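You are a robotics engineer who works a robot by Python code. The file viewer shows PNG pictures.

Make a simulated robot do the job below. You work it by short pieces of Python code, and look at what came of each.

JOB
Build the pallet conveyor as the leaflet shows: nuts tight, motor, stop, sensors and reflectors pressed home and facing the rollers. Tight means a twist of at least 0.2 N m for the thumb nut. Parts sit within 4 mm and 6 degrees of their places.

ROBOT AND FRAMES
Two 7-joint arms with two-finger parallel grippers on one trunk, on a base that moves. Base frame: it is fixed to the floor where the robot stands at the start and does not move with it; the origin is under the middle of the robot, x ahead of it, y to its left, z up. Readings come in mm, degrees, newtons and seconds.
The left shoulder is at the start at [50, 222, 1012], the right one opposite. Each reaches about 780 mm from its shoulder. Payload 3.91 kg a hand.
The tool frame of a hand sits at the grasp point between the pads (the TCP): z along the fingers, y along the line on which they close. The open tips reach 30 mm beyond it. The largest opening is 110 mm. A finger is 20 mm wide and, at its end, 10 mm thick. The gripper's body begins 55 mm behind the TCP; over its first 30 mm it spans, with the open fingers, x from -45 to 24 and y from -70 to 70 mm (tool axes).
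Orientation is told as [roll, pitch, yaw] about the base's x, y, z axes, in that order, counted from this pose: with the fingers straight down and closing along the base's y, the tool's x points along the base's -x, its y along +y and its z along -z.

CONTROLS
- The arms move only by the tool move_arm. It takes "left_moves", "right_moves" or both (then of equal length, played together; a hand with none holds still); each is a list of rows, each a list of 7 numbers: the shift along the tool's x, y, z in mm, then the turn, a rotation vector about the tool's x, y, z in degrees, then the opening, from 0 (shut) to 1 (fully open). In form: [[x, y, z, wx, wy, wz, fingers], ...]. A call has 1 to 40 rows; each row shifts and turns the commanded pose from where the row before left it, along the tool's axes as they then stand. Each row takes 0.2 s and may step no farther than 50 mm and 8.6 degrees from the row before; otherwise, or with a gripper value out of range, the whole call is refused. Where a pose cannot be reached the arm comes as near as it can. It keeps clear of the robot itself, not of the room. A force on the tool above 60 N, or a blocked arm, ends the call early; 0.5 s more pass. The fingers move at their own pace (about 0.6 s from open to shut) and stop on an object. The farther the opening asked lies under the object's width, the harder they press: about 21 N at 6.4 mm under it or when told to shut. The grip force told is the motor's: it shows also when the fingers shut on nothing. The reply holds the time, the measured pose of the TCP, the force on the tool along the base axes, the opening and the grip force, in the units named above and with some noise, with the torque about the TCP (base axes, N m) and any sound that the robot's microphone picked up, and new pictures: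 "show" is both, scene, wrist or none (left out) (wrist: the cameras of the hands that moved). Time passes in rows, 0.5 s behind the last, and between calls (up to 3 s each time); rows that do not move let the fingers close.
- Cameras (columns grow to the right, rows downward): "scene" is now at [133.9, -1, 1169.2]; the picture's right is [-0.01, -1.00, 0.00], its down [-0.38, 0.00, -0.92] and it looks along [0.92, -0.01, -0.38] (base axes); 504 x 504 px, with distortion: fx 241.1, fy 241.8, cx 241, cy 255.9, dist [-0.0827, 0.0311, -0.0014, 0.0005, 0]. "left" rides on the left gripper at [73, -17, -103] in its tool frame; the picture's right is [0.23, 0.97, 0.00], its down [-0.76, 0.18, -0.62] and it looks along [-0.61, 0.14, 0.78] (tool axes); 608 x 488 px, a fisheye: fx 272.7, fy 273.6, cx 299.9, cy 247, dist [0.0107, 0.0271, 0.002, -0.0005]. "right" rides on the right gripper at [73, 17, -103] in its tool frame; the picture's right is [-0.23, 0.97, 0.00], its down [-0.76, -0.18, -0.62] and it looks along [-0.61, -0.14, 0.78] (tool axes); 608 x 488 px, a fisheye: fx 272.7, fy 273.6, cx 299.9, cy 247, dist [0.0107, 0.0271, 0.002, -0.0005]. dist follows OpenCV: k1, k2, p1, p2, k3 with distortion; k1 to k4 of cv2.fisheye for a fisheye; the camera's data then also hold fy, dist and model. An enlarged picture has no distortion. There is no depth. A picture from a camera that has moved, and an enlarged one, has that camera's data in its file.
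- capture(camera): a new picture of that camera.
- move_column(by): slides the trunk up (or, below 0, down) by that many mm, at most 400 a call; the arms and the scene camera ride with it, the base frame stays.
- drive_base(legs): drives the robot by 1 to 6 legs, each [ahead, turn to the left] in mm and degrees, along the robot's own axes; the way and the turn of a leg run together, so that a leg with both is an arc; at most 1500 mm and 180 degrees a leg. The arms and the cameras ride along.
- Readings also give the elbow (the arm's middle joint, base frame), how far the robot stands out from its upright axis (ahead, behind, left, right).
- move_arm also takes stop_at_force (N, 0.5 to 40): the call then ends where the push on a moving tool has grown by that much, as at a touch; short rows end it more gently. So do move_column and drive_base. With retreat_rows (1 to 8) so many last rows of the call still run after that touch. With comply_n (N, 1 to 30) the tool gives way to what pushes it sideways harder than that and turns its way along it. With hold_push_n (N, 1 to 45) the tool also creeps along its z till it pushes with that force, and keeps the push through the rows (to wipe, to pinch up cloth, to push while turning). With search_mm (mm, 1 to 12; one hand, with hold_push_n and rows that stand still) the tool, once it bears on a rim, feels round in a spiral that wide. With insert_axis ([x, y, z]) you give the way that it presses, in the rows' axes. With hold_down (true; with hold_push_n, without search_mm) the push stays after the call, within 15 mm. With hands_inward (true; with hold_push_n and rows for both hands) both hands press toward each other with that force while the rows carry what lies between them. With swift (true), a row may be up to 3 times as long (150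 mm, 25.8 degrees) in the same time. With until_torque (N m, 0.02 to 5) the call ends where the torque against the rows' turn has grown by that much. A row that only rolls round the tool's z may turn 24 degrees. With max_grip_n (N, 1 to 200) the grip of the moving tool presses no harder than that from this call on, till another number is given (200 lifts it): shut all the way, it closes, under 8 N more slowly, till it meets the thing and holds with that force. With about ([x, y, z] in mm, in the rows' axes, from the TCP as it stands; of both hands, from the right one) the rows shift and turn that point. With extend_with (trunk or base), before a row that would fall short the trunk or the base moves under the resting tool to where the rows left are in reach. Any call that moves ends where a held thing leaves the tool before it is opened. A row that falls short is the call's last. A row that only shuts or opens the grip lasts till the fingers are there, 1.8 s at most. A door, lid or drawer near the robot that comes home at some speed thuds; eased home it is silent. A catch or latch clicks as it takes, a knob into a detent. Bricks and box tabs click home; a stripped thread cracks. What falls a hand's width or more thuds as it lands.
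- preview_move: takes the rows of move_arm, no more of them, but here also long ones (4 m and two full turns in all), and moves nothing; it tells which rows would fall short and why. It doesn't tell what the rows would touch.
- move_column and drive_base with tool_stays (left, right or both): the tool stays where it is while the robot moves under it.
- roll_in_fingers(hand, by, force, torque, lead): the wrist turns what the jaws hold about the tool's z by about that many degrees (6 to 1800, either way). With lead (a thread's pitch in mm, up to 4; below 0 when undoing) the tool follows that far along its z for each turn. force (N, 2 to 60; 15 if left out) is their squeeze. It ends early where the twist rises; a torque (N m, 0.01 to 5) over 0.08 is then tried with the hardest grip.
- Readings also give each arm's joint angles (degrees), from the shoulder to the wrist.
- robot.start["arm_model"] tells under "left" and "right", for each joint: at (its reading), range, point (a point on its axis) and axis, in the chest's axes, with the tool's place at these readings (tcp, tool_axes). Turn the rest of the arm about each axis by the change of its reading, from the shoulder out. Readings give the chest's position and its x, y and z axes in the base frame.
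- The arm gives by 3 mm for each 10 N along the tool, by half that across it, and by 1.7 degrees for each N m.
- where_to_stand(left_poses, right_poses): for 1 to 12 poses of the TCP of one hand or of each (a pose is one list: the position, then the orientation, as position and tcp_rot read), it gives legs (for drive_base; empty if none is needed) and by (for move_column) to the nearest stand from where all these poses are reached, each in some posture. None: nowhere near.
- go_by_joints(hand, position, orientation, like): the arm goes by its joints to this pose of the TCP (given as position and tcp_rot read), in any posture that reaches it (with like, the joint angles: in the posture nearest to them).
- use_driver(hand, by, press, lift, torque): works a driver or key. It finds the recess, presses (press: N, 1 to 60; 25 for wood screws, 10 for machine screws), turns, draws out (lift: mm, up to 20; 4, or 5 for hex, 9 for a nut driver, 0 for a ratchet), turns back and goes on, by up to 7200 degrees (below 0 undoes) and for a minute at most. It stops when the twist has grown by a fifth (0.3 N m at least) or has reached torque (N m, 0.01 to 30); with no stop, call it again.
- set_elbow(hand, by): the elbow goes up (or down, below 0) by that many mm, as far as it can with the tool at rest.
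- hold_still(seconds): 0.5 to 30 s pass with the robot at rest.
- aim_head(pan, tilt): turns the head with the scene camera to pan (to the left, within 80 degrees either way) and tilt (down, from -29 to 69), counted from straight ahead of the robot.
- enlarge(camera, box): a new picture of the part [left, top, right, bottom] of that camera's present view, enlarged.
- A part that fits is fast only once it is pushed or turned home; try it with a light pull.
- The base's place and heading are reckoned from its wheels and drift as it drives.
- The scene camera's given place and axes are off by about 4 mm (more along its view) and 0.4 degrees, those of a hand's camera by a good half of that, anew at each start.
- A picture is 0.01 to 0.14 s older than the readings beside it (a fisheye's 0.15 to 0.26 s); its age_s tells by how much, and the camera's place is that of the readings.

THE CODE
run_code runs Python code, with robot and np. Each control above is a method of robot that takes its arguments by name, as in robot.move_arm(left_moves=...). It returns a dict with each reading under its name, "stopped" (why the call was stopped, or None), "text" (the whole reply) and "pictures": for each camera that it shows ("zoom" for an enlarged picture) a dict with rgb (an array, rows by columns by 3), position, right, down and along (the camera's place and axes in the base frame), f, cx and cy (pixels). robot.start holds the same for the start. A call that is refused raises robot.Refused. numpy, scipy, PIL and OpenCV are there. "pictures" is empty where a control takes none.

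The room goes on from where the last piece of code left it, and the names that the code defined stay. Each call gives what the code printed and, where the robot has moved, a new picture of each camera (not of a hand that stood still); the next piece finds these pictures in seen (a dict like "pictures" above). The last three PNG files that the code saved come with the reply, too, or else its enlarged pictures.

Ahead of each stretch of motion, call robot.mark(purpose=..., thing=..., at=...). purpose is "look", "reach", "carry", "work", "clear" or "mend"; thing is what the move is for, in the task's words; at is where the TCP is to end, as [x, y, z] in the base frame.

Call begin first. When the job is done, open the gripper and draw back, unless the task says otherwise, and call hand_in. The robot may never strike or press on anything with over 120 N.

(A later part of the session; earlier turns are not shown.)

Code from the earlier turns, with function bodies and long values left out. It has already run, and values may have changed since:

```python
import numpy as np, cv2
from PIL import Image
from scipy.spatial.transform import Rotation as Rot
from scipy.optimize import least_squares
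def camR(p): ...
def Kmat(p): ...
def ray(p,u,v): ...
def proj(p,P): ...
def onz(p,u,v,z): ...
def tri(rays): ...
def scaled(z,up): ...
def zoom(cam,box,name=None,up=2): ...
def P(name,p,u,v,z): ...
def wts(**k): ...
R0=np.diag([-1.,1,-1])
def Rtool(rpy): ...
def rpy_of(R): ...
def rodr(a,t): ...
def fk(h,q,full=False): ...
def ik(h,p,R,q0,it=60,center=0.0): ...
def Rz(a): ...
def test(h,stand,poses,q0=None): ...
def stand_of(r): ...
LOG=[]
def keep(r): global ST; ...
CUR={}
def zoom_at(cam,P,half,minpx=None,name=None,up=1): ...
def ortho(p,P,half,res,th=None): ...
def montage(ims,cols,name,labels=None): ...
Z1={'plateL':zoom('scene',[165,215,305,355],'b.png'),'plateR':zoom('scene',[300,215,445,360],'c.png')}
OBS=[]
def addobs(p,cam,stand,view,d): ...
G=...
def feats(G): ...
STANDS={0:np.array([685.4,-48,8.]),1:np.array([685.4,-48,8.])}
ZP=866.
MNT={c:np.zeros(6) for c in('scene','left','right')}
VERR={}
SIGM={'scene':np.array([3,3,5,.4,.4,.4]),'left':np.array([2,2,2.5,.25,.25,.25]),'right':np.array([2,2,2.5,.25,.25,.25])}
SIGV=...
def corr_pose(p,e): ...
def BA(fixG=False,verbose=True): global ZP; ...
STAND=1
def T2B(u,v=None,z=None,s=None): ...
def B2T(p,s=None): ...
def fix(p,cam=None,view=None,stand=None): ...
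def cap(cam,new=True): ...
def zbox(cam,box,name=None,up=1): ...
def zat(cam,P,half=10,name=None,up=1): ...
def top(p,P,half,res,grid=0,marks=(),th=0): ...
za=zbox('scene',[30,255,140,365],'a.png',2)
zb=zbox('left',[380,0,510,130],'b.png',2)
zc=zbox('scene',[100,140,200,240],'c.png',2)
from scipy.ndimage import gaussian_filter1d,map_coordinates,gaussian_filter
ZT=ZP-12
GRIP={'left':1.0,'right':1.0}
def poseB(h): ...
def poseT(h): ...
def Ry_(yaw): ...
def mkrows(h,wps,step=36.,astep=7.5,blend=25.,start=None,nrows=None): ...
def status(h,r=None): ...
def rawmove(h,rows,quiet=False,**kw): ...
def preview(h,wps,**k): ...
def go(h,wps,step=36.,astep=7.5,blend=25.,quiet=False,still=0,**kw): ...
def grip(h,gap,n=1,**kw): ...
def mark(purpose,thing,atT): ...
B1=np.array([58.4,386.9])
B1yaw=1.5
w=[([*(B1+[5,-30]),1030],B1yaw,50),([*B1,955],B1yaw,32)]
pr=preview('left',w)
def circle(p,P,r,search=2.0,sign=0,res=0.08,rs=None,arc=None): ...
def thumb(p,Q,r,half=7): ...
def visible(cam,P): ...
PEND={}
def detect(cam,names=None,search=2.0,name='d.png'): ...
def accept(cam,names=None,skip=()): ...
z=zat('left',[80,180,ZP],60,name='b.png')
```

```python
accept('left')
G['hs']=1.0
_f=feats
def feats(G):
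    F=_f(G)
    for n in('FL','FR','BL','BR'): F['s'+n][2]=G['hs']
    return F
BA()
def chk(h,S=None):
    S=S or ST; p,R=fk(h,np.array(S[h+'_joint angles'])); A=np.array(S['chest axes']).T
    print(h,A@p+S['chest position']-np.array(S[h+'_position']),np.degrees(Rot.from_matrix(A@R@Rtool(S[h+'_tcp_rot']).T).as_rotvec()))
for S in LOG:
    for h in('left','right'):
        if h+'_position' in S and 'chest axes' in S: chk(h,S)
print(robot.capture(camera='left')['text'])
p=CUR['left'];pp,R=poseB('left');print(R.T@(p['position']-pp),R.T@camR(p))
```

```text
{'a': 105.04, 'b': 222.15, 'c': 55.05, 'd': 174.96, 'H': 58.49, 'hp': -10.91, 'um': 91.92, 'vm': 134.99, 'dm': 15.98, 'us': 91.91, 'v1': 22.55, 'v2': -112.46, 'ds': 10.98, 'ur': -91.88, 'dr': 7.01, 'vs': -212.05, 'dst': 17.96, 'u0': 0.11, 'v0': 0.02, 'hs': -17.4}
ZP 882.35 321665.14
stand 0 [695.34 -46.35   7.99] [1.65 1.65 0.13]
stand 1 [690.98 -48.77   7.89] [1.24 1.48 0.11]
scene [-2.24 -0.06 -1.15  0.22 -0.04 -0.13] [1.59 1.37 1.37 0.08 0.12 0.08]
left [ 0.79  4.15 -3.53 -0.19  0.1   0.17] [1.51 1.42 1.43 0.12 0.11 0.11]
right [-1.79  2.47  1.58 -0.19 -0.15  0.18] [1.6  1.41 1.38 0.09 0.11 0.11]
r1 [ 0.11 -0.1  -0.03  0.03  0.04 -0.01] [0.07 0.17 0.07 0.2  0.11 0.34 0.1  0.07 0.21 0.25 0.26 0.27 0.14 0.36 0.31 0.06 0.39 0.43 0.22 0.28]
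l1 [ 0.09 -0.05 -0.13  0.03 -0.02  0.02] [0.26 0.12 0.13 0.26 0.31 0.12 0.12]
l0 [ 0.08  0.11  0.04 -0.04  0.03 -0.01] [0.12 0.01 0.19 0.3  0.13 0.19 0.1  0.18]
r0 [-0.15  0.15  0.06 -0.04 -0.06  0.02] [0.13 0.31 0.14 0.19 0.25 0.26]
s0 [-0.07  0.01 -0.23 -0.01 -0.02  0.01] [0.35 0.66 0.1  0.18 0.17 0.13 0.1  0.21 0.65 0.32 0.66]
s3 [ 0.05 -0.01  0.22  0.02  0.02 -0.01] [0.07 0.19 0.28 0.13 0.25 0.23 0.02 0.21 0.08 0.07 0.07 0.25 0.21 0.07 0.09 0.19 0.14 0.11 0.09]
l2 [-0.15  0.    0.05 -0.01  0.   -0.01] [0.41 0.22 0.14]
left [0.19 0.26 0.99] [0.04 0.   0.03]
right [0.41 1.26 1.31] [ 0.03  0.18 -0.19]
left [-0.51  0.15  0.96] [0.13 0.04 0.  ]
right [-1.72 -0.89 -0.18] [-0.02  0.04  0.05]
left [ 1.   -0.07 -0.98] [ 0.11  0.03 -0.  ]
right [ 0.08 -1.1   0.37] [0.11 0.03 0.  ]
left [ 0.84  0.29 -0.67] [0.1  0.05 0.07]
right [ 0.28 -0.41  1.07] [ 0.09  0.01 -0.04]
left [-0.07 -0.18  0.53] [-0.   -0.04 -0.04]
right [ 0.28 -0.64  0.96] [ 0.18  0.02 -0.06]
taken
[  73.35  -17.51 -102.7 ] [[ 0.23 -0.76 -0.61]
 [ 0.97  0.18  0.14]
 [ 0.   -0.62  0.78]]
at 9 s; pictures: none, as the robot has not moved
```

```python
G.update(a=105,b=222,c=55,d=175,um=92,vm=135,dm=16,us=92,v1=22.5,v2=-112.5,ds=11,ur=-92,dr=7,vs=-212,dst=18,u0=0,v0=0,hs=1.0,H=76.9,hp=7.5);ZP=864.
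import inspect
FREEG=['H','hp']
def BA(verbose=8,freeG=None):
    global ZP
    gk=list(FREEG if freeG is None else freeG)
    order=[]; 
    for o in OBS:
        if (o[3],o[1]) not in order: order.append((o[3],o[1]))
    views=order; st=sorted({o[2] for o in OBS})
    grp={}
    for o in OBS: grp.setdefault(o[3],[]).append(o)
    base={v:(np.array(grp[v][0][0]['position']),camR(grp[v][0][0]),np.array([o[5] for o in grp[v]])) for v,c in views}
    x0=np.r_[[G[k] for k in gk],ZP,np.concatenate([STANDS[s] for s in st]),np.concatenate([MNT[c] for c in MNT]),np.concatenate([VERR.get(v,np.zeros(6)) for v,c in views])]
    def un(x):
        i=len(gk);g=dict(G);g.update(zip(gk,x[:i]));zp=x[i];i+=1
        S={s:x[i+3*k:i+3*k+3] for k,s in enumerate(st)};i+=3*len(st)
        M={c:x[i+6*k:i+6*k+6] for k,c in enumerate(MNT)};i+=18
        V={v:x[i+6*k:i+6*k+6] for k,(v,c) in enumerate(views)}
        return g,zp,S,M,V
    def res(x,det=False):
        g,zp,S,M,V=un(x);F=feats(g);out=[];D={}
        for v,c in views:
            p,R,d=base[v];e=M[c]+V[v];pos=p+R@e[:3];w=np.radians(e[3:]);t=np.linalg.norm(w)+1e-12;RR=R@rodr(w/t,t)
            s=S[grp[v][0][2]];a=np.radians(s[2]);Rs=np.array([[np.cos(a),-np.sin(a),0],[np.sin(a),np.cos(a),0],[0,0,1]])
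            W=np.array([F[o[4]] for o in grp[v]])@Rs.T+[s[0],s[1],zp]
            q=(W-pos)@RR;r=q[:,[1,2,0]]*d[:,[2,0,1]]-q[:,[2,0,1]]*d[:,[1,2,0]];D[v]=np.linalg.norm(r,axis=1)
            out.append((r/(0.08+0.0005*np.linalg.norm(q,axis=1))[:,None]).ravel())
            out.append(V[v]/SIGV[c])
        for c in M: out.append(M[c]/SIGM[c])
        return D if det else np.concatenate(out)
    s=least_squares(res,x0,loss='soft_l1',f_scale=2,max_nfev=15)
    g,zp,S,M,V=un(s.x);G.update(g);ZP=zp;STANDS.update(S);MNT.update(M);VERR.update(V)
    if verbose:
        sd=un(np.sqrt(np.diag(np.linalg.inv(s.jac.T@s.jac))))
        print({k:round(float(G[k]),2) for k in gk},'ZP',round(ZP,2),round(sd[1],2))
        for k in st[-1:]: print('stand',k,STANDS[k],sd[2][k])
        for c in MNT: print(c,MNT[c],sd[3][c])
        D=res(s.x,True)
        for v,c in views[-verbose:]: print(v,V[v],D[v])
BA()
def re(p): return fix(p['raw'])
za,zb,zc=re(za),re(zb),re(zc)
b1n=tri([ray(za,382.5,663),ray(zb,421,563)]);b2n=tri([ray(za,197.5,497),ray(zb,466,753)]);y1n=tri([ray(za,879,626),ray(zb,142,606)])
print(b1n,b2n,y1n)
print('b1 corner top',tri([ray(za,395,743),ray(zb,436,481)]),'bottom',tri([ray(za,523,819),ray(zb,341,541)]),'other',tri([ray(za,305,746),ray(zb,478,496)]))
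for n,h,uv in(('b1',b1n,(292,541)),('b2',b2n,(164,463)),('y1',y1n,(615,592))):
    f=onz(zc,*uv,h[0][2]);print(n,f,np.linalg.norm(f-h[0]),np.degrees(np.arctan2(*(f-h[0])[1::-1])),(f+h[0])/2)
zt=b1n[0][2]
z=zat('left',[40,390,zt],60);Image.fromarray(top(z,np.array([40,390,zt]),60,.15,grid=10)).save('c.png');status('left')
```

```text
{'H': 76.69, 'hp': 7.32} ZP 864.09 1.31
stand 1 [690.91 -48.79   7.9 ] [1.19 1.47 0.11]
scene [-2.17  0.23 -1.21  0.24 -0.04 -0.13] [1.58 1.29 1.32 0.07 0.11 0.08]
left [ 0.89  3.98 -3.44 -0.19  0.09  0.14] [1.45 1.37 1.37 0.11 0.1  0.1 ]
right [-1.89  2.37  1.58 -0.19 -0.15  0.18] [1.48 1.34 1.36 0.08 0.1  0.11]
r1 [ 0.11 -0.09 -0.04  0.02  0.04 -0.01] [0.09 0.26 0.06 0.17 0.21 0.42 0.15 0.05 0.13 0.2  0.19 0.34 0.18 0.37 0.41 0.16 0.47 0.48 0.18 0.39]
l1 [ 0.14 -0.04 -0.12  0.03 -0.02  0.02] [0.11 0.18 0.17 0.17 0.27 0.17 0.17]
l0 [ 0.08  0.11  0.03 -0.03  0.03  0.  ] [0.07 0.1  0.19 0.3  0.18 0.19 0.05 0.1 ]
r0 [-0.15  0.14  0.06 -0.04 -0.05  0.02] [0.09 0.37 0.08 0.14 0.26 0.26]
s0 [-0.08  0.01 -0.22 -0.02 -0.02  0.01] [0.27 0.69 0.17 0.12 0.14 0.12 0.1  0.19 0.6  0.34 0.66]
s3 [ 0.05 -0.01  0.21  0.02  0.02 -0.01] [0.15 0.11 0.29 0.06 0.23 0.21 0.04 0.15 0.04 0.04 0.06 0.22 0.2  0.09 0.13 0.13 0.11 0.16 0.04]
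l2 [-0.21 -0.01  0.05 -0.01  0.   -0.01] [0.65 0.29 0.18]
(array([-115.91,  387.24,  897.12]), [0.28, 0.28]) (array([-82.97, 438.12, 897.52]), [0.31, 0.31]) (array([-96.49, 312.95, 865.9 ]), [0.22, 0.22])
b1 corner top (array([-130.48,  379.02,  896.47]), [0.05, 0.05]) bottom (array([-130.48,  378.95,  851.74]), [0.22, 0.22]) other (array([-131.12,  394.34,  896.84]), [0.43, 0.43])
b1 [233.91 396.27 897.12] 349.9419046537388 1.478087044112844 [ 59.   391.76 897.12]
b2 [266.56 439.67 897.52] 349.5284564133686 0.2540778851851393 [ 91.79 438.9  897.52]
y1 [253.19 325.96 865.9 ] 349.9211937741791 2.131438737267833 [ 78.35 319.45 865.9 ]
left T [ 58.38 387.44 954.4 ] rpy [0.1 0.1 1.5] F [0.0, 0.3, 0.0] M [0.01, -0.01, -0.01] gap 37.1 0.1 q [ 103.   60. -107.  107.  -86.   82. -132.] elb [-153.  579. 1182.] cz 1151.2
at 9 s; pictures: c.png
```

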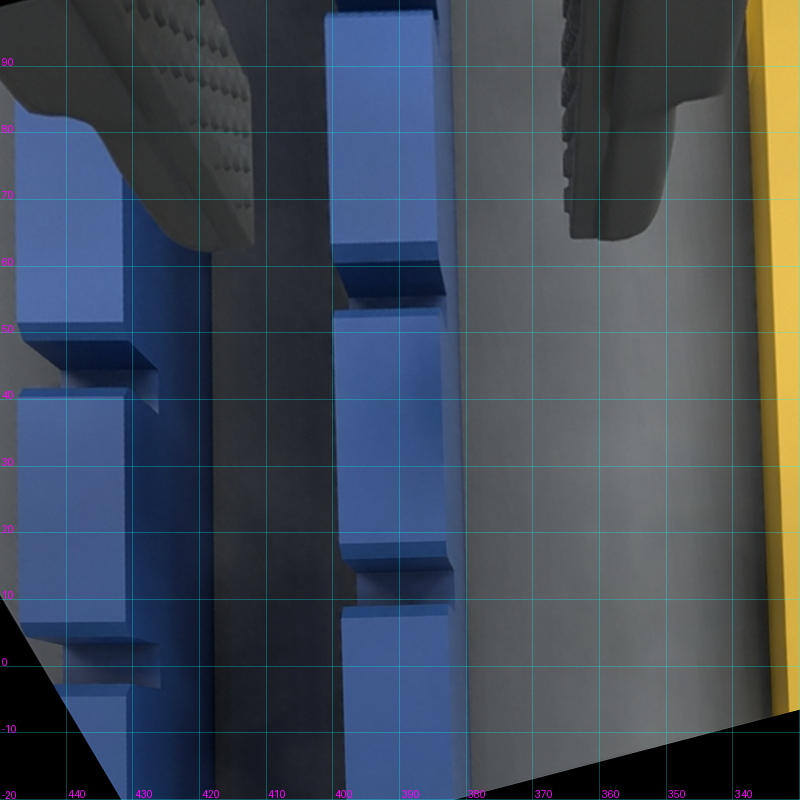

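```python
def intool(p,h=None):
    """picture with calibrated pose in the tool frame (nominal mount + fitted mount error)"""
    raw=p.get('raw',p);cam=raw['cam']
    q=dict(raw); q.update(NOM[cam]); pos,R=corr_pose(q,MNT[cam]); q['position']=pos;q['right'],q['down'],q['along']=R.T;return q
NOM={}
for h in('left','right'):
    Ps=[];Rs=[]
    p=robot.start['pictures'][h];pp=np.array(robot.start[h+'_position']);R=Rtool(robot.start[h+'_tcp_rot'])
    Ps.append(R.T@(p['position']-pp));Rs.append(R.T@camR(p))
    p=CUR[h];pp,R=poseB(h);Ps.append(R.T@(p['position']-pp));Rs.append(R.T@camR(p))
    print(h,Ps,[Rot.from_matrix(x).as_euler('xyz',degrees=True) for x in Rs])
zf=zbox('left',[230,150,370,290],'a.png',2)
zg=zbox('right',[150,190,230,270],'b.png',2);zh=zbox('right',[380,150,460,230],'c.png',2)
```

```text
left [array([  72.8,  -18.6, -102.1]), array([  73.35,  -17.51, -102.7 ])] [array([-38.55,   0.08,  76.89]), array([-38.57,  -0.09,  76.83])]
right [array([  73.55,   20.04, -103.39]), array([  71.72,   15.71, -103.4 ])] [array([-38.42,  -0.02, 103.24]), array([-38.45,   0.13, 103.1 ])]
at 9 s; pictures: a.png, b.png, c.png
```

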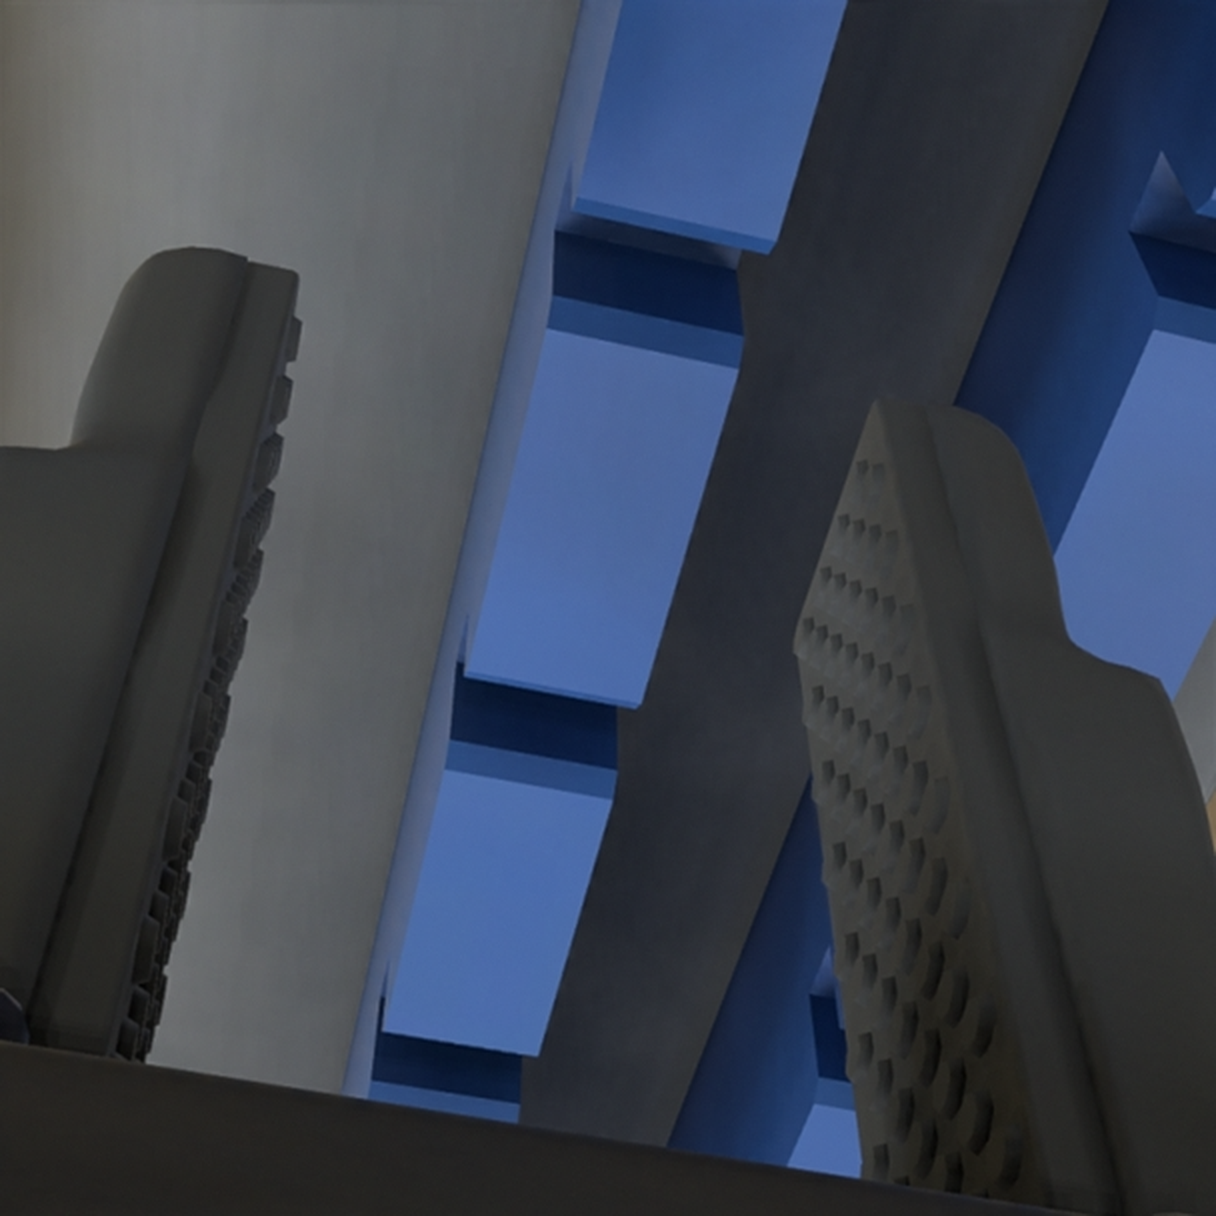

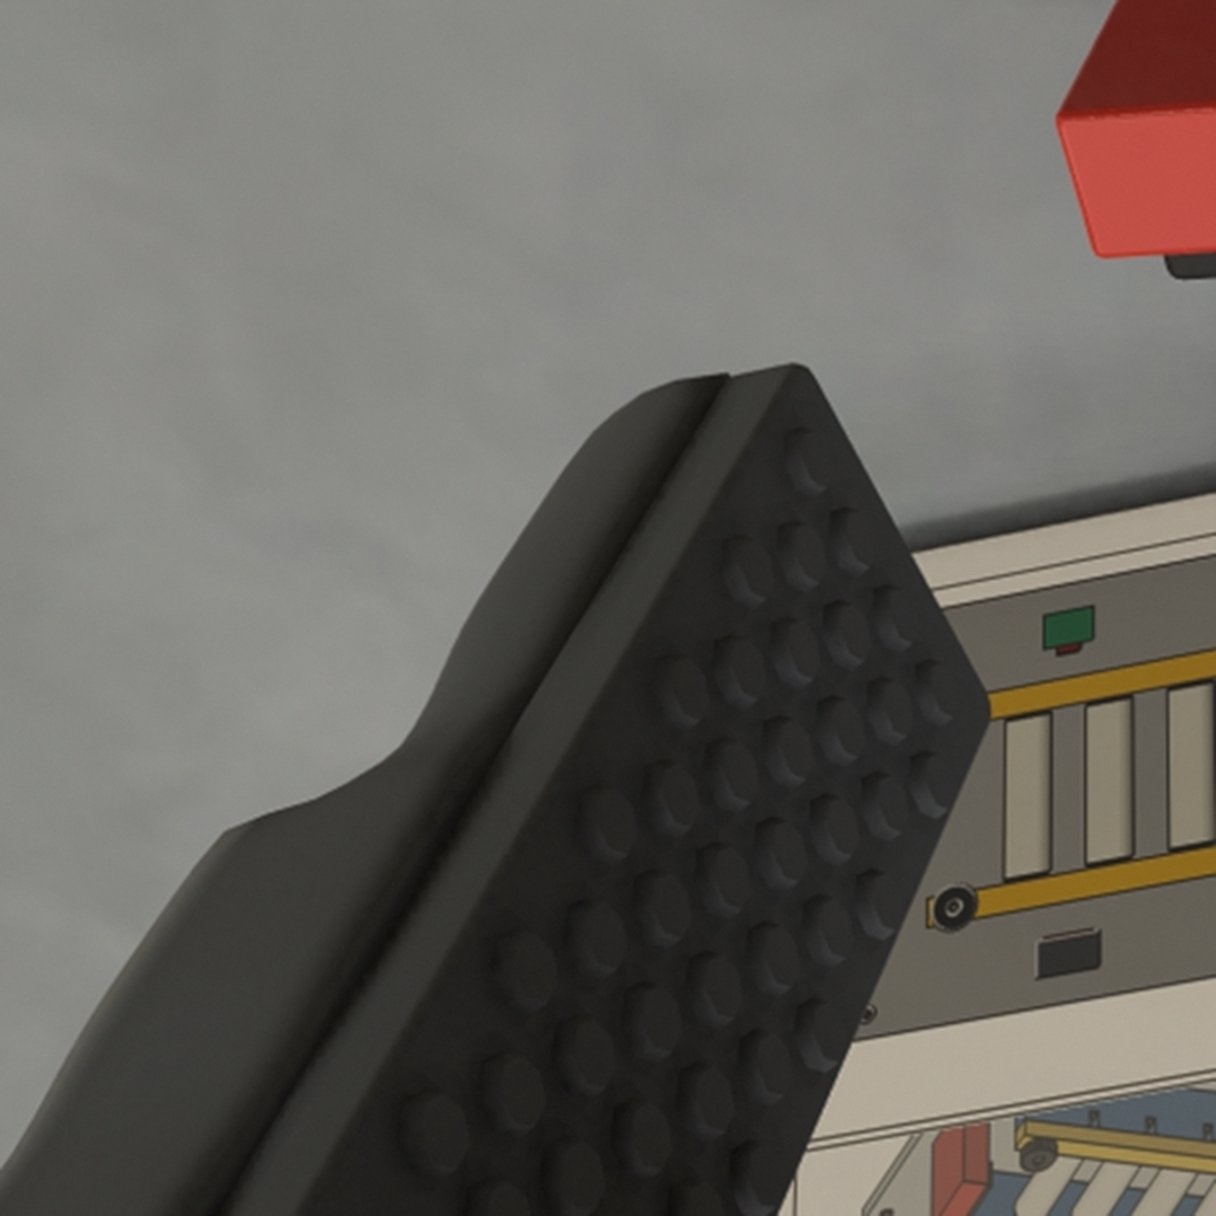

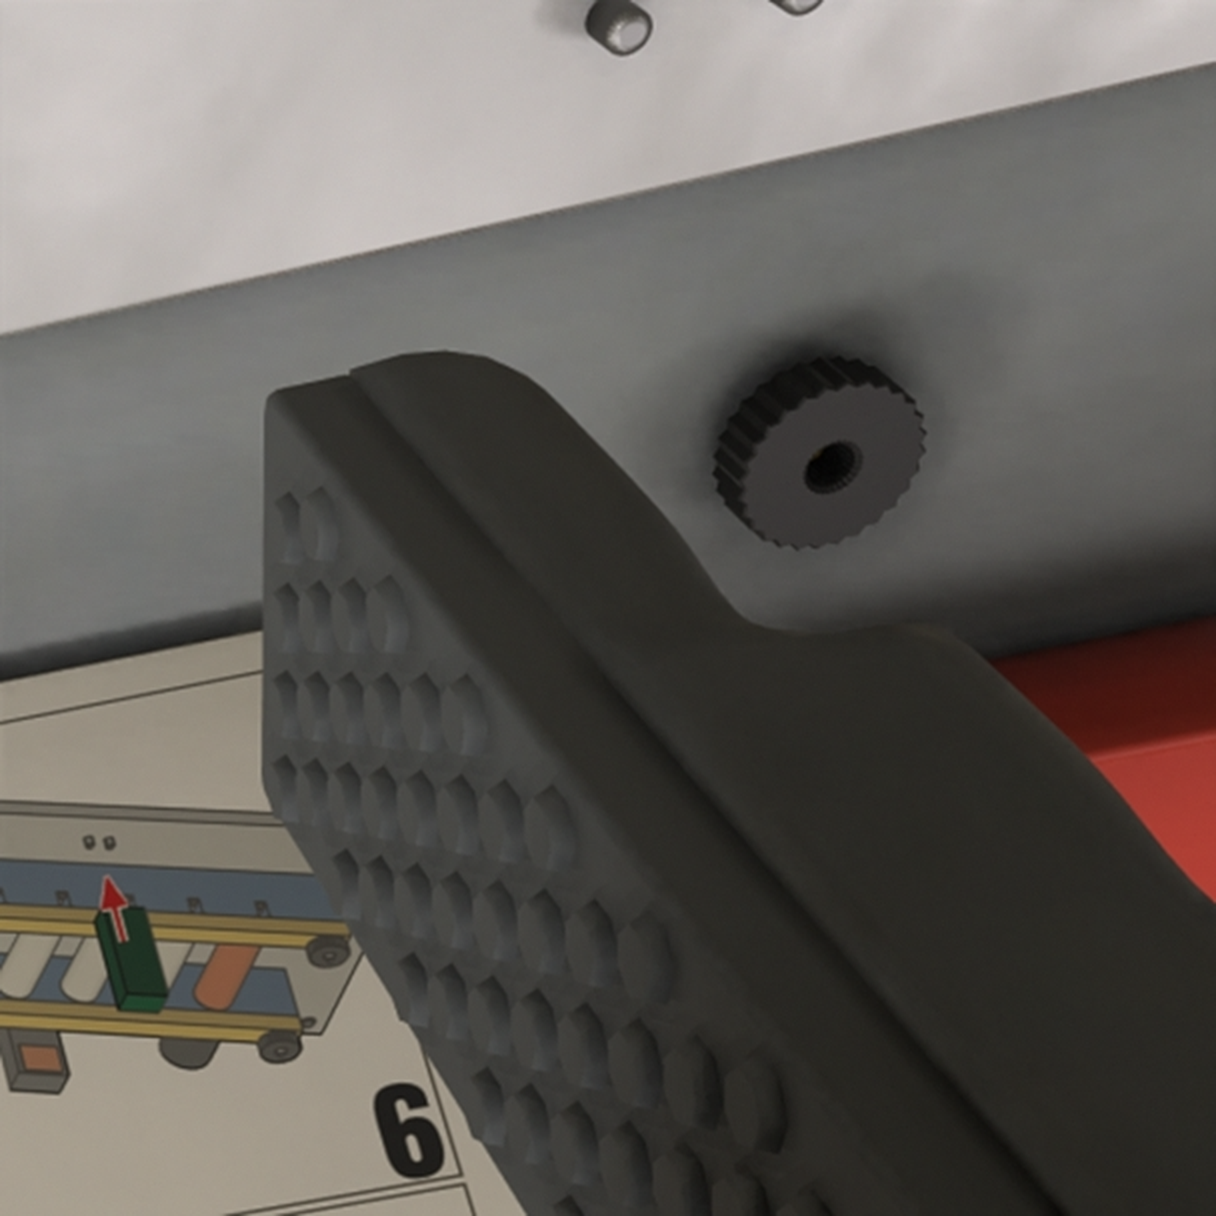

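```python
np.set_printoptions(precision=2)
for h in('left','right'):
    pp,R=poseB(h)
    for i in range(4):
        p=robot.capture(camera=h)['pictures'][h]; print(h,p['position'],R.T@(p['position']-pp),Rot.from_matrix(R.T@camR(p)).as_euler('xyz',degrees=True))
for S in LOG: print(S['time'],S['right_position'],S['right_tcp_rot'],S['chest position'],S['robot x, y, heading'])
print(robot.start['pictures']['right']['position'],Z1['R1']['position'],Z1['R2']['position'],seen['left']['position'],seen['scene']['position'],CUR['scene']['position'],Z1['plateL']['position'])
```

```text
left [ 626.2  313.6 1057.2] [  73.35  -17.51 -102.7 ] [-38.57  -0.09  76.83]
left [ 626.2  313.6 1057.2] [  73.35  -17.51 -102.7 ] [-38.57  -0.09  76.83]
left [ 626.2  313.6 1057.2] [  73.35  -17.51 -102.7 ] [-38.57  -0.09  76.83]
left [ 626.2  313.6 1057.2] [  73.35  -17.51 -102.7 ] [-38.57  -0.09  76.83]
right [ 638.3 -219.  1301.8] [  71.72   15.71 -103.4 ] [-38.45   0.13 103.1 ]
right [ 638.3 -219.  1301.8] [  71.72   15.71 -103.4 ] [-38.45   0.13 103.1 ]
right [ 638.3 -219.  1301.8] [  71.72   15.71 -103.4 ] [-38.45   0.13 103.1 ]
right [ 638.3 -219.  1301.8] [  71.72   15.71 -103.4 ] [-38.45   0.13 103.1 ]
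0.0 [365.7, -288.1, 1199.0] [0.1, -0.1, 0.2] [0.4, 1.1, 1013.1] [-0.4, -0.3, 0.1]
2.7 [712.0, -224.1, 1200.7] [0.1, 0.1, 7.8] [308.5, 10.5, 1013.5] [312.6, 8.8, 7.8]
5.4 [711.9, -224.1, 1198.0] [0.0, 0.0, 7.9] [310.2, 10.4, 1151.1] [312.8, 9.5, 8.0]
6.7 [711.5, -224.7, 1198.3] [0.0, 0.0, 7.9] [310.2, 10.4, 1151.1] [312.8, 9.5, 8.0]
9.3 [711.5, -224.7, 1198.4] [0.0, 0.0, 7.9] [310.2, 10.4, 1151.2] [312.8, 9.5, 8.0]
[ 291.9 -268.5 1302.3] [ 638.3 -219.  1301.7] [ 638.3 -219.  1301.7] [ 626.2  313.6 1057.2] [ 424.8   26.4 1263.4] [ 424.8   26.4 1263.4] [ 424.9   26.4 1263.3]
at 9 s; pictures: none, as the robot has not moved
```

```python
for h,y,a in(('left',-17,76.86),('right',17,103.14)):
    R=Rot.from_euler('xyz',[-38.5,0,a],degrees=True).as_matrix()
    NOM[h]=dict(position=np.array([73.,y,-103]),right=R[:,0],down=R[:,1],along=R[:,2])
def tips():
    print('L',onz(intool(zf),298,272,30),onz(intool(zf),877,399,30),onz(intool(zf),795,648,30))
    print('R',onz(intool(zg),800,364,30),onz(intool(zg),990,712,30),onz(intool(zh),270,396,30),onz(intool(zh),263,778,30))
tips()
SIGV={'scene':np.array([.8,.8,.5,.06,.06,.06]),'left':np.array([.9,.9,.9,.08,.08,.08]),'right':np.array([.9,.9,.9,.08,.08,.08])}
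BA();tips()
```

```text
L [  7.38 -21.36  30.  ] [ 7.13 18.62 30.  ] [-13.76  18.81  30.  ]
R [  7.58 -60.97  30.  ] [-12.32 -61.02  30.  ] [ 7.12 54.1  30.  ] [-11.93  53.87  30.  ]
{'H': 76.66, 'hp': 7.29} ZP 863.07 1.54
stand 1 [690.27 -48.63   7.92] [1.47 1.55 0.13]
scene [-2.33  1.25 -0.85  0.23 -0.04 -0.14] [1.68 1.48 1.65 0.08 0.12 0.09]
left [ 0.89  2.7  -2.32 -0.18  0.07  0.12] [1.51 1.51 1.7  0.13 0.11 0.12]
right [-1.88  1.59  2.17 -0.16 -0.11  0.16] [1.56 1.46 1.71 0.09 0.11 0.12]
r1 [ 0.21 -0.35 -0.13  0.01  0.02 -0.  ] [0.09 0.24 0.04 0.15 0.21 0.42 0.15 0.04 0.12 0.19 0.21 0.3  0.19 0.37 0.41 0.15 0.48 0.48 0.18 0.41]
l1 [ 0.79  0.05 -0.74  0.02 -0.03  0.01] [0.14 0.11 0.13 0.16 0.26 0.17 0.13]
l0 [ 0.39  0.73 -0.06 -0.03  0.02  0.01] [0.07 0.08 0.17 0.27 0.21 0.22 0.03 0.07]
r0 [-0.58  0.69  0.4  -0.02 -0.03  0.02] [0.09 0.29 0.05 0.11 0.26 0.22]
s0 [-0.17 -0.05 -0.37 -0.01 -0.01  0.01] [0.25 0.65 0.12 0.09 0.16 0.14 0.1  0.18 0.55 0.42 0.61]
s3 [ 0.02  0.14  0.35  0.02  0.01 -0.02] [0.12 0.1  0.32 0.06 0.25 0.19 0.03 0.14 0.03 0.03 0.05 0.22 0.2  0.09 0.14 0.12 0.11 0.16 0.04]
l2 [-1.08 -0.28  0.48 -0.    0.01 -0.  ] [0.31 0.27 0.06]
L [  8.46 -21.42  30.  ] [ 8.23 18.06 30.  ] [-12.41  18.25  30.  ]
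R [  8.29 -60.25  30.  ] [-11.46 -60.29  30.  ] [ 7.9  53.96 30.  ] [-11.01  53.75  30.  ]
at 9 s; pictures: none, as the robot has not moved
```

```python
TIP=[]
def addtip(z,u,v,sx,sy,gap):
    raw=z['raw'];TIP.append((raw['cam'],ray(raw,u,v)[1]@camR(raw),sx,sy,gap))
addtip(zf,298,272,1,-1,37.1);addtip(zf,877,399,1,1,37.1);addtip(zf,795,648,-1,1,37.1)
addtip(zg,800,364,1,-1,110);addtip(zg,990,712,-1,-1,110);addtip(zh,270,396,1,1,110);addtip(zh,263,778,-1,1,110)
G.update(tw=9.8,pb=1.0,tz=29.8)
def tipres(g,M):
    out=[(g['tw']-9.8)/.4,(g['pb']-1)/.5,(g['tz']-29.8)/.4]
    for h,d,sx,sy,gap in TIP:
        pos,R=corr_pose(NOM[h],M[h]);q=(np.array([sx*g['tw'],sy*(gap/2+g['pb']),g['tz']])-pos)@R
        out+=list(np.cross(q,d)/.3)
    return np.array(out)
def BA(verbose=3,freeG=None):
    global ZP,ZT
    gk=list(FREEG if freeG is None else freeG)
    views=[]
    for o in OBS:
        if (o[3],o[1]) not in views: views.append((o[3],o[1]))
    st=sorted({o[2] for o in OBS});grp={}
    for o in OBS: grp.setdefault(o[3],[]).append(o)
    base={v:(np.array(grp[v][0][0]['position']),camR(grp[v][0][0]),np.array([o[5] for o in grp[v]])) for v,c in views}
    x0=np.r_[[G[k] for k in gk],ZP,np.concatenate([STANDS[s] for s in st]),np.concatenate([MNT[c] for c in MNT]),np.concatenate([VERR.get(v,np.zeros(6)) for v,c in views])]
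    def un(x):
        i=len(gk);g=dict(G);g.update(zip(gk,x[:i]));zp=x[i];i+=1
        S={s:x[i+3*k:i+3*k+3] for k,s in enumerate(st)};i+=3*len(st)
        M={c:x[i+6*k:i+6*k+6] for k,c in enumerate(MNT)};i+=18
        V={v:x[i+6*k:i+6*k+6] for k,(v,c) in enumerate(views)}
        return g,zp,S,M,V
    def res(x,det=False):
        g,zp,S,M,V=un(x);F=feats(g);out=[tipres(g,M)];D={}
        for v,c in views:
            p,R,d=base[v];e=M[c]+V[v];pos=p+R@e[:3];w=np.radians(e[3:]);t=np.linalg.norm(w)+1e-12;RR=R@rodr(w/t,t)
            s=S[grp[v][0][2]];a=np.radians(s[2]);Rs=np.array([[np.cos(a),-np.sin(a),0],[np.sin(a),np.cos(a),0],[0,0,1]])
            W=np.array([F[o[4]] for o in grp[v]])@Rs.T+[s[0],s[1],zp]
            q=(W-pos)@RR;r=q[:,[1,2,0]]*d[:,[2,0,1]]-q[:,[2,0,1]]*d[:,[1,2,0]];D[v]=np.linalg.norm(r,axis=1)
            out.append((r/(0.08+0.0005*np.linalg.norm(q,axis=1))[:,None]).ravel())
            out.append(V[v]/SIGV[c])
        for c in M: out.append(M[c]/SIGM[c])
        return D if det else np.concatenate(out)
    s=least_squares(res,x0,loss='soft_l1',f_scale=2,max_nfev=12)
    g,zp,S,M,V=un(s.x);G.update(g);ZP=zp;ZT=ZP-12;STANDS.update(S);MNT.update(M);VERR.update(V)
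    if verbose:
        sd=un(np.sqrt(np.diag(np.linalg.inv(s.jac.T@s.jac))))
        print({k:round(float(G[k]),2) for k in gk},'ZP',round(ZP,2),round(sd[1],2),'stand',st[-1],STANDS[st[-1]],sd[2][st[-1]])
        if verbose>3:
            for c in MNT: print(c,MNT[c],sd[3][c])
        D=res(s.x,True)
        for v,c in views[-verbose:]: print(v,V[v],D[v])
FREEG=['H','hp','tw','pb','tz']
BA(8);tips();status('left')
print(tri([ray(re(za),382.5,663),ray(re(zb),421,563)]))
pl=fix(CUR['left']);Rt=camR(pl)@camR(intool(pl)).T;print('TCP by camera',pl['position']-Rt@intool(pl)['position'],rpy_of(Rt))
```

```text
{'H': 76.67, 'hp': 7.28, 'tw': 9.75, 'pb': 0.96, 'tz': 29.63} ZP 861.13 1.04 stand 1 [689.47 -46.41   7.96] [0.74 0.63 0.09]
scene [-4.32  2.81  0.1   0.22 -0.08 -0.17] [1.08 1.04 1.15 0.08 0.1  0.07]
left [ 2.81  1.44 -0.8  -0.17  0.11  0.09] [0.32 0.5  1.26 0.12 0.1  0.09]
right [ 0.74 -0.39  3.23 -0.16 -0.08  0.14] [0.33 0.39 0.8  0.09 0.1  0.09]
r1 [-0.26 -0.28 -0.24  0.01  0.01 -0.02] [0.09 0.24 0.04 0.14 0.21 0.43 0.15 0.04 0.11 0.18 0.22 0.3  0.18 0.35 0.42 0.16 0.48 0.48 0.18 0.4 ]
l1 [ 1.16  0.1  -0.8   0.02 -0.03  0.01] [0.14 0.14 0.15 0.16 0.26 0.17 0.14]
l0 [ 0.55  1.07  0.05 -0.05  0.03  0.01] [0.07 0.1  0.16 0.28 0.2  0.2  0.04 0.09]
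r0 [-0.89  0.98  0.52 -0.04 -0.05  0.02] [0.12 0.32 0.06 0.12 0.27 0.26]
s0 [-0.24  0.05 -0.52 -0.02 -0.01  0.01] [0.28 0.64 0.14 0.07 0.14 0.12 0.1  0.19 0.6  0.38 0.63]
s3 [-0.01  0.13  0.52  0.02  0.01 -0.02] [0.15 0.1  0.32 0.06 0.24 0.21 0.02 0.15 0.05 0.03 0.06 0.24 0.22 0.1  0.14 0.14 0.12 0.16 0.04]
l2 [-0.81 -0.33  0.47 -0.    0.01  0.  ] [0.27 0.26 0.04]
L [  9.89 -19.41  30.  ] [ 9.7  19.51 30.  ] [-10.64  19.71  30.  ]
R [  9.47 -56.26  30.  ] [ -9.96 -56.29  30.  ] [ 9.15 56.17 30.  ] [-9.47 55.97 30.  ]
left T [ 59.88 384.82 954.4 ] rpy [0.1  0.1  1.44] F [0.0, 0.3, 0.0] M [0.01, -0.01, -0.01] gap 37.1 0.1 q [ 103.   60. -107.  107.  -86.   82. -132.] elb [-151.  577. 1182.] cz 1151.2
(array([-115.85,  387.26,  894.22]), [0.37, 0.37])
TCP by camera [ 59.93 383.48 953.62] [0.04 0.01 1.48]
at 9 s; pictures: none, as the robot has not moved
```

```python
CMD={}
def setcmd(h,p=None,R=None):
    pm,Rm=poseT(h); p=pm if p is None else np.array(p,float); R=Rm if R is None else R
    CMD[h]=(T2B(p),Rz(STANDS[STAND][2])@R)
def cmdT(h):
    p,R=CMD[h]; return B2T(p),Rz(STANDS[STAND][2]).T@R
def status(h,r=None):
    p,R=poseT(h); c,Rc=cmdT(h)
    print(h,'T',p,'rpy',rpy_of(R),'meas-cmd',p-c,np.degrees(Rot.from_matrix(R@Rc.T).as_rotvec()),'\n   F',ST[h+'_ft_force'],'M',ST[h+'_torque'],'gap',ST[h+'_finger_gap'],ST[h+'_finger_force'],'q',np.round(ST[h+'_joint angles']),'elb',np.round(B2T(ST[h+'_elbow'])),'cz',ST['chest position'][2],'t',ST['time'])
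    if r is not None:
        if r['stopped']: print('STOPPED',r['stopped'])
        known=('time','left_','right_','trunk travel','robot x','stands out','chest','head pan','left joints allow','right joints allow')
        for l in r['text'].split('\n'):
            if not l.startswith(known): print('  >',l)
def apply_rows(h,rows):
    p,R=CMD[h]
    for w in rows: p=p+R@np.array(w[:3]);R=R@Rot.from_rotvec(np.radians(w[3:6])).as_matrix()
    CMD[h]=(p,R);GRIP[h]=rows[-1][6]
def rawmove(h,rows,quiet=False,**kw):
    r=keep(robot.move_arm(**{h+'_moves':rows},show='none',**kw)); apply_rows(h,rows)
    if r['stopped'] or any(k in kw for k in('hold_push_n','comply_n','search_mm')): setcmd(h)
    if not quiet or r['stopped']: status(h,r)
    return r
_mk=mkrows
def mkrows(h,wps,step=36.,astep=7.5,blend=25.,start=None,nrows=None): return _mk(h,wps,step,astep,blend,start if start is not None else cmdT(h),nrows)
setcmd('left',[59.9,384.0,954.0],Ry_(1.46));setcmd('right')
B1=np.array([59.0,391.8]);zg_=ZT+41
r=go('left',[([*B1,930],1.48,22),([*B1,zg_],None,22)],step=20,blend=8)
```

```text
left T [ 60.44 392.42 892.  ] rpy [0.1  0.1  1.34] meas-cmd [1.44 0.62 1.87] [ 0.1   0.1  -0.14] 
   F [-0.1, 0.2, -0.9] M [0.0, 0.02, -0.01] gap 21.9 0.1 q [  98.   59. -113.  105.  -90.   74. -133.] elb [-145.  577. 1166.] cz 1150.1 t 11.0
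at 11 s; pictures: scene, left
```

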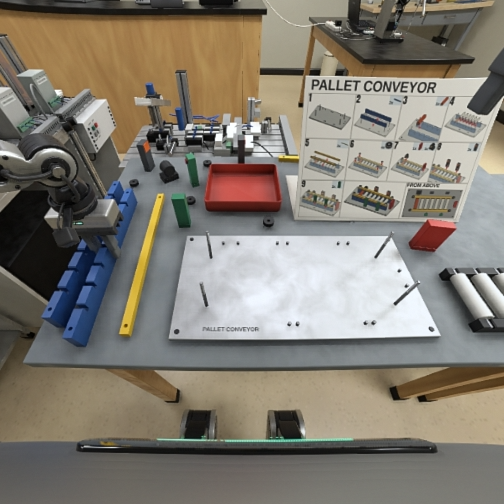

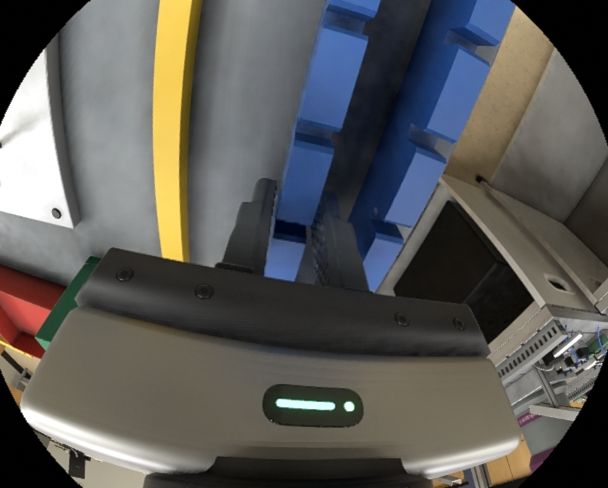

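```python
def inhand(p):
    q=intool(p); q['position']=R0@q['position']
    for k in('right','down','along'): q[k]=R0@q[k]
    return q
def zhand(h,P,half,name=None,up=1):
    p=inhand(CUR[h]);P=np.array(P,float); c=proj(p,P)[0]
    d=P-p['position'];d/=np.linalg.norm(d); a=np.cross(d,[0.3,0.2,1]);a/=np.linalg.norm(a);b=np.cross(d,a)
    hh=np.abs(proj(p,[P+a*half,P-a*half,P+b*half,P-b*half])-c).max()
    H,W=p['rgb'].shape[:2]; hh=min(max(hh,W/12),H/2-1)
    x0=np.clip(c[0]-hh,0,W-2*hh-1);y0=np.clip(c[1]-hh,0,H-2*hh-1)
    return inhand(zbox(h,[x0,y0,x0+2*hh,y0+2*hh],name,up))
def mkrows(h,wps,step=36.,astep=7.5,blend=25.,start=None,nrows=None,gnow=True):
    rows,path=_mk(h,wps,step,astep,blend,start if start is not None else cmdT(h),nrows)
    g=[w[2] for w in wps if len(w)>2 and w[2] is not None]
    if gnow and g:
        for r_ in rows: r_[6]=g[-1]/110.
    return rows,path
r=grip('left',0)
cap('left');z=zhand('left',[-25,0,2],45);Image.fromarray(top(z,np.array([-25,0,2.]),(50,25),.12,grid=5)).save('a.png')
```

```text
left T [ 60.41 392.22 892.2 ] rpy [0.1  0.1  1.34] meas-cmd [1.41 0.42 2.07] [ 0.1   0.1  -0.14] 
   F [-0.2, -1.2, -0.8] M [-0.03, -0.02, 0.06] gap 16.2 20.7 q [  98.   59. -112.  105.  -90.   74. -133.] elb [-145.  577. 1166.] cz 1150.1 t 11.5
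at 12 s; pictures: scene, left, a.png
```

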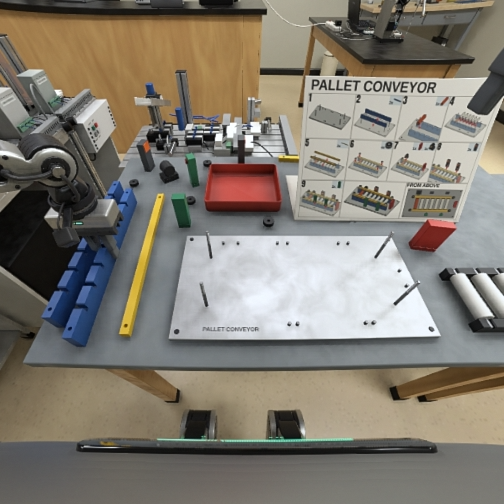

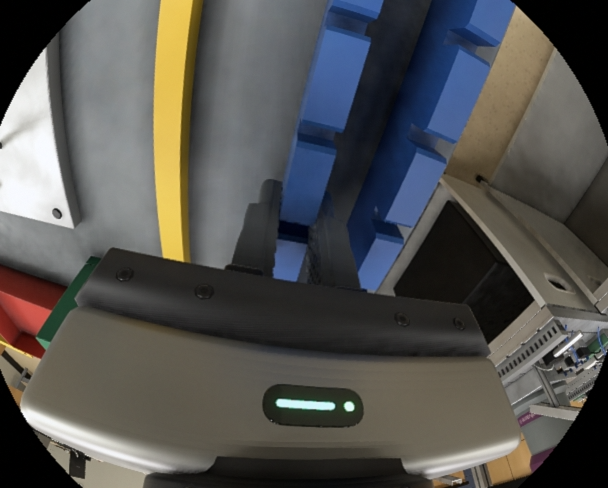

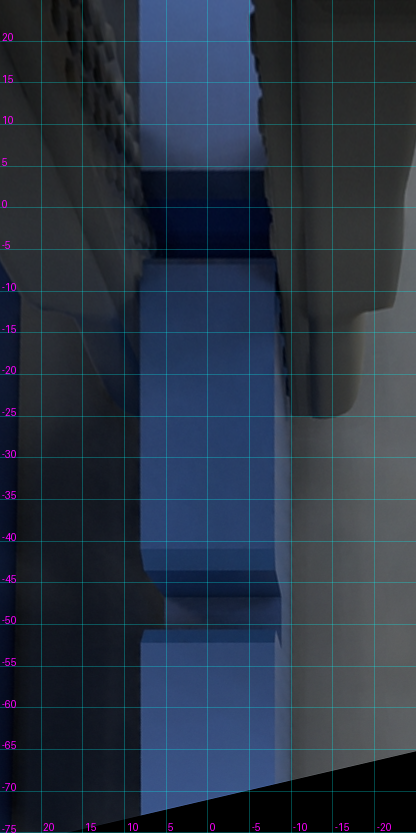

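```python
HT=ZP+G['H']
mark('carry','blue side rail',[55,0,ZP+42])
w=[([*B1,1005],1.48),([55,2,1005],90),([55,1.9,HT+42+7],90)]
preview('left',w,blend=30)
r=go('left',w,blend=30,still=2)
```

```text
18 rows: every row is in reach
left T [ 54.62   2.67 987.  ] rpy [ 0.3  -0.1  90.04] meas-cmd [-0.38  0.77  0.2 ] [0.1  0.3  0.04] 
   F [1.2, -0.2, -7.6] M [0.04, 0.0, -0.01] gap 16.2 20.9 q [ 105.   -7. -104.   72.  -71.   80.  -14.] elb [ -34.  273. 1221.] cz 1151.7 t 16.2
at 16 s; pictures: scene, left
```

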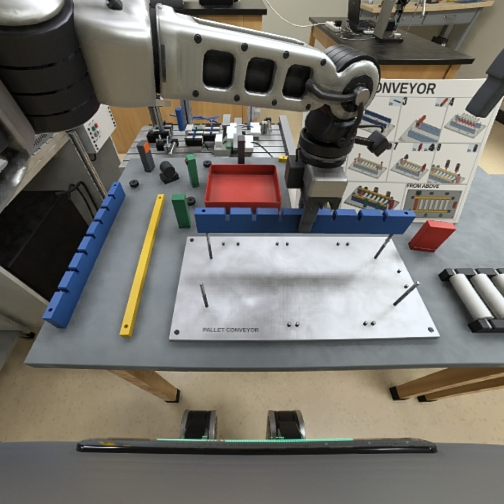

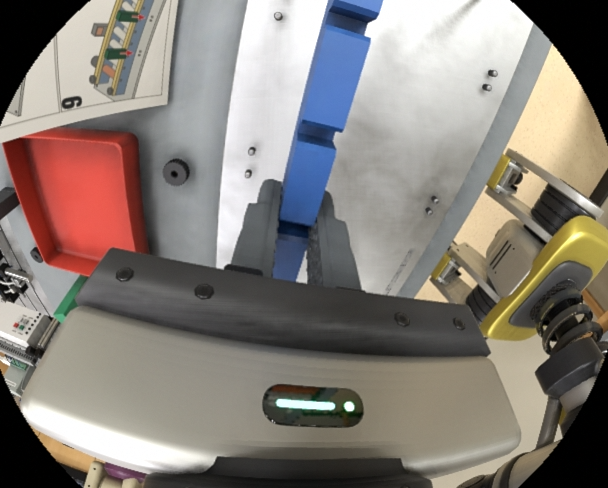

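```python
for c in('scene','left','right'): cap(c)
detect('scene',search=3,name='a.png');detect('left',search=4,name='b.png');detect('right',search=3,name='c.png')
```

```text
at 16 s; pictures: a.png, b.png, c.png
```

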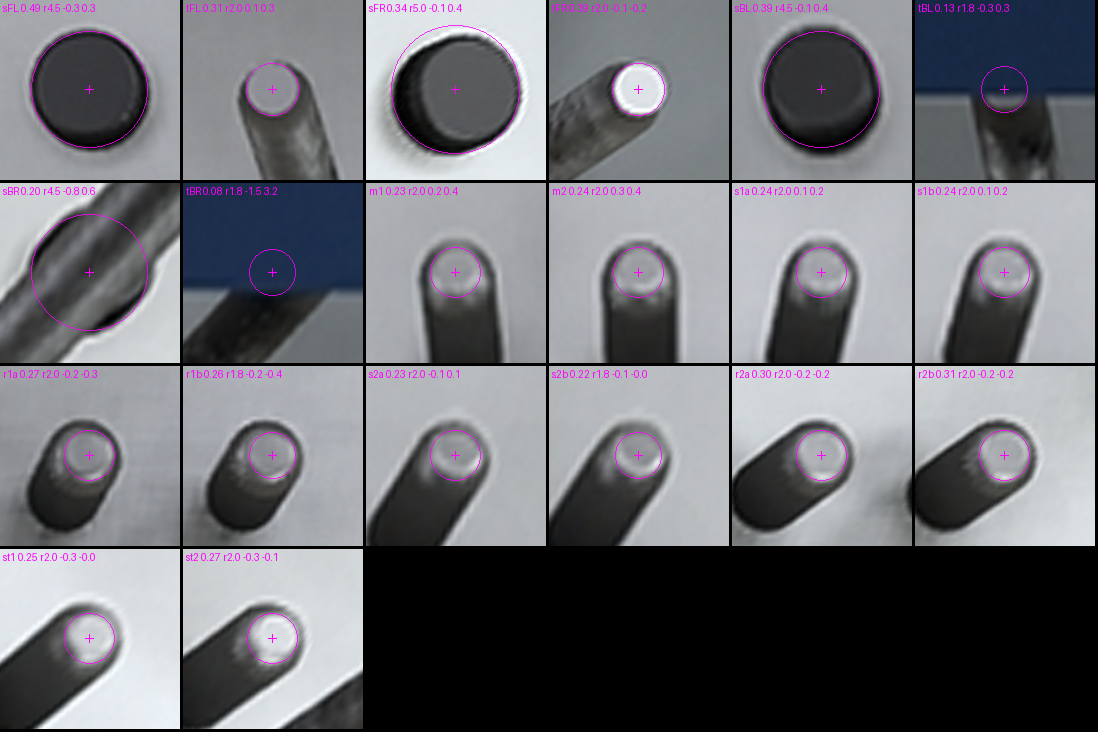

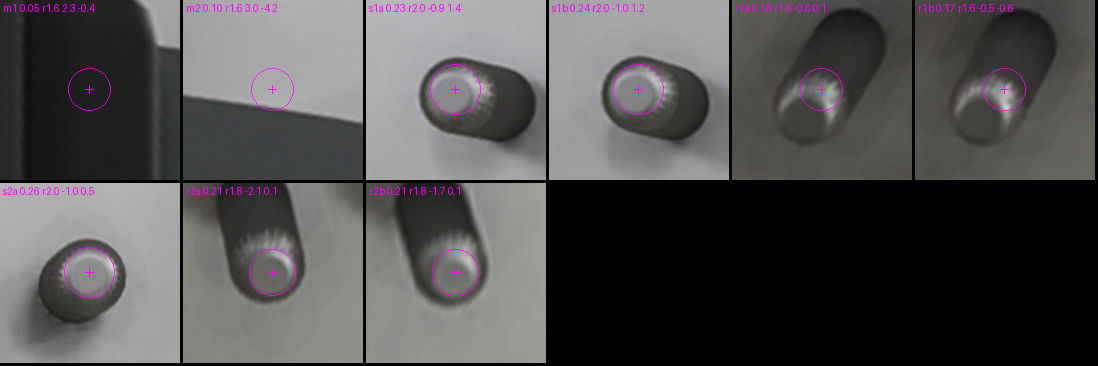

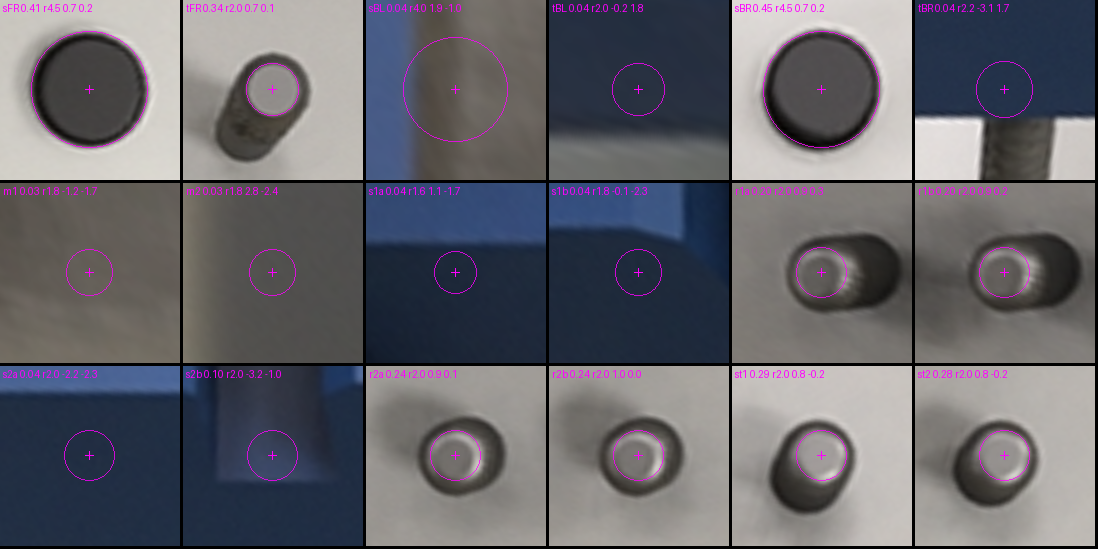

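```python
def accept(cam,names=None,skip=(),th=0.19):
    for n,(p,uv,s,d) in PEND[cam].items():
        if (names is None or n in names) and n not in skip and s>=th: addobs(p,cam,p['stand'],p['view'],{n:uv})
accept('scene',skip=['sBR']);accept('left');accept('right');BA(4)
def tcp_by_cam(h):
    pl=fix(CUR[h]);it=intool(pl);Rt=camR(pl)@camR(it).T;p=pl['position']-Rt@it['position'];print('TCP by camera',p,rpy_of(Rt),'cmd',cmdT(h)[0]);return p,Rt
tcp_by_cam('left')
def holes(u,ztop,cams=('scene','right'),r=3.5,name='a.png',sign=-1,vs=(175,-175)):
    ims=[];lab=[];out={}
    for v in vs:
        rays=[]
        for c in cams:
            P=np.array([u,v,ztop])
            if not visible(c,P): continue
            z=zat(c,P,20);Q,s,rr=circle(z,P,r,5,sign,rs=[r-.2,r,r+.2]);rays.append(ray(z,*proj(z,Q)[0]))
            ims.append(top(z,P,20,.1,marks=[(Q[0],Q[1],rr)],grid=5));lab.append('%s %.2f r%.1f'%(c,s,rr));print(c,v,Q,round(s,2),rr)
        if len(rays)>1: out[v]=tri(rays)[0];print('  tri',tri(rays))
    montage(ims,2,name,lab);return out
holes(55,990)
```

```text
{'H': 76.72, 'hp': 7.38, 'tw': 9.77, 'pb': 1.03, 'tz': 29.64} ZP 861.56 0.88 stand 1 [689.22 -46.37   7.97] [0.53 0.51 0.08]
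scene [-4.79  2.84  0.03  0.25 -0.03 -0.18] [0.9  0.87 0.92 0.06 0.08 0.07]
left [ 2.9   1.53 -0.95 -0.13  0.08  0.1 ] [0.3  0.47 1.02 0.12 0.09 0.08]
right [ 0.72 -0.34  2.93 -0.15 -0.07  0.12] [0.3  0.37 0.74 0.08 0.09 0.08]
l2 [-0.75 -0.25  0.39  0.    0.01 -0.01] [0.24 0.25 0.02]
s5 [-0.08  0.09  0.31  0.    0.02 -0.01] [0.04 0.18 0.4  0.02 0.14 0.11 0.22 0.15 0.15 0.31 0.32 0.07 0.09 0.05 0.07 0.17 0.13]
l6 [-0.6  -0.89  0.38  0.03 -0.03  0.03] [0.12 0.06 0.13 0.15 0.17]
r7 [-0.06 -0.45 -0.38  0.02  0.01 -0.03] [0.1  0.04 0.27 0.1  0.05 0.06 0.2  0.17 0.2 ]
TCP by camera [ 55.09   2.12 986.33] [ 0.11 -0.12 89.88] cmd [ 55.24   1.82 986.8 ]
scene 175 [ 55.9  175.74 990.  ] 0.43 3.3
right 175 [ 55.81 175.52 990.  ] 0.26 3.3
  tri (array([ 55.91, 175.72, 989.9 ]), [0.07, 0.07])
scene -175 [  53.53 -173.42  990.  ] 0.44 3.3
right -175 [  54.69 -174.35  990.  ] 0.49 3.3
  tri (array([  54.95, -174.49,  988.94]), [0.2, 0.2])
at 16 s; pictures: a.png
```

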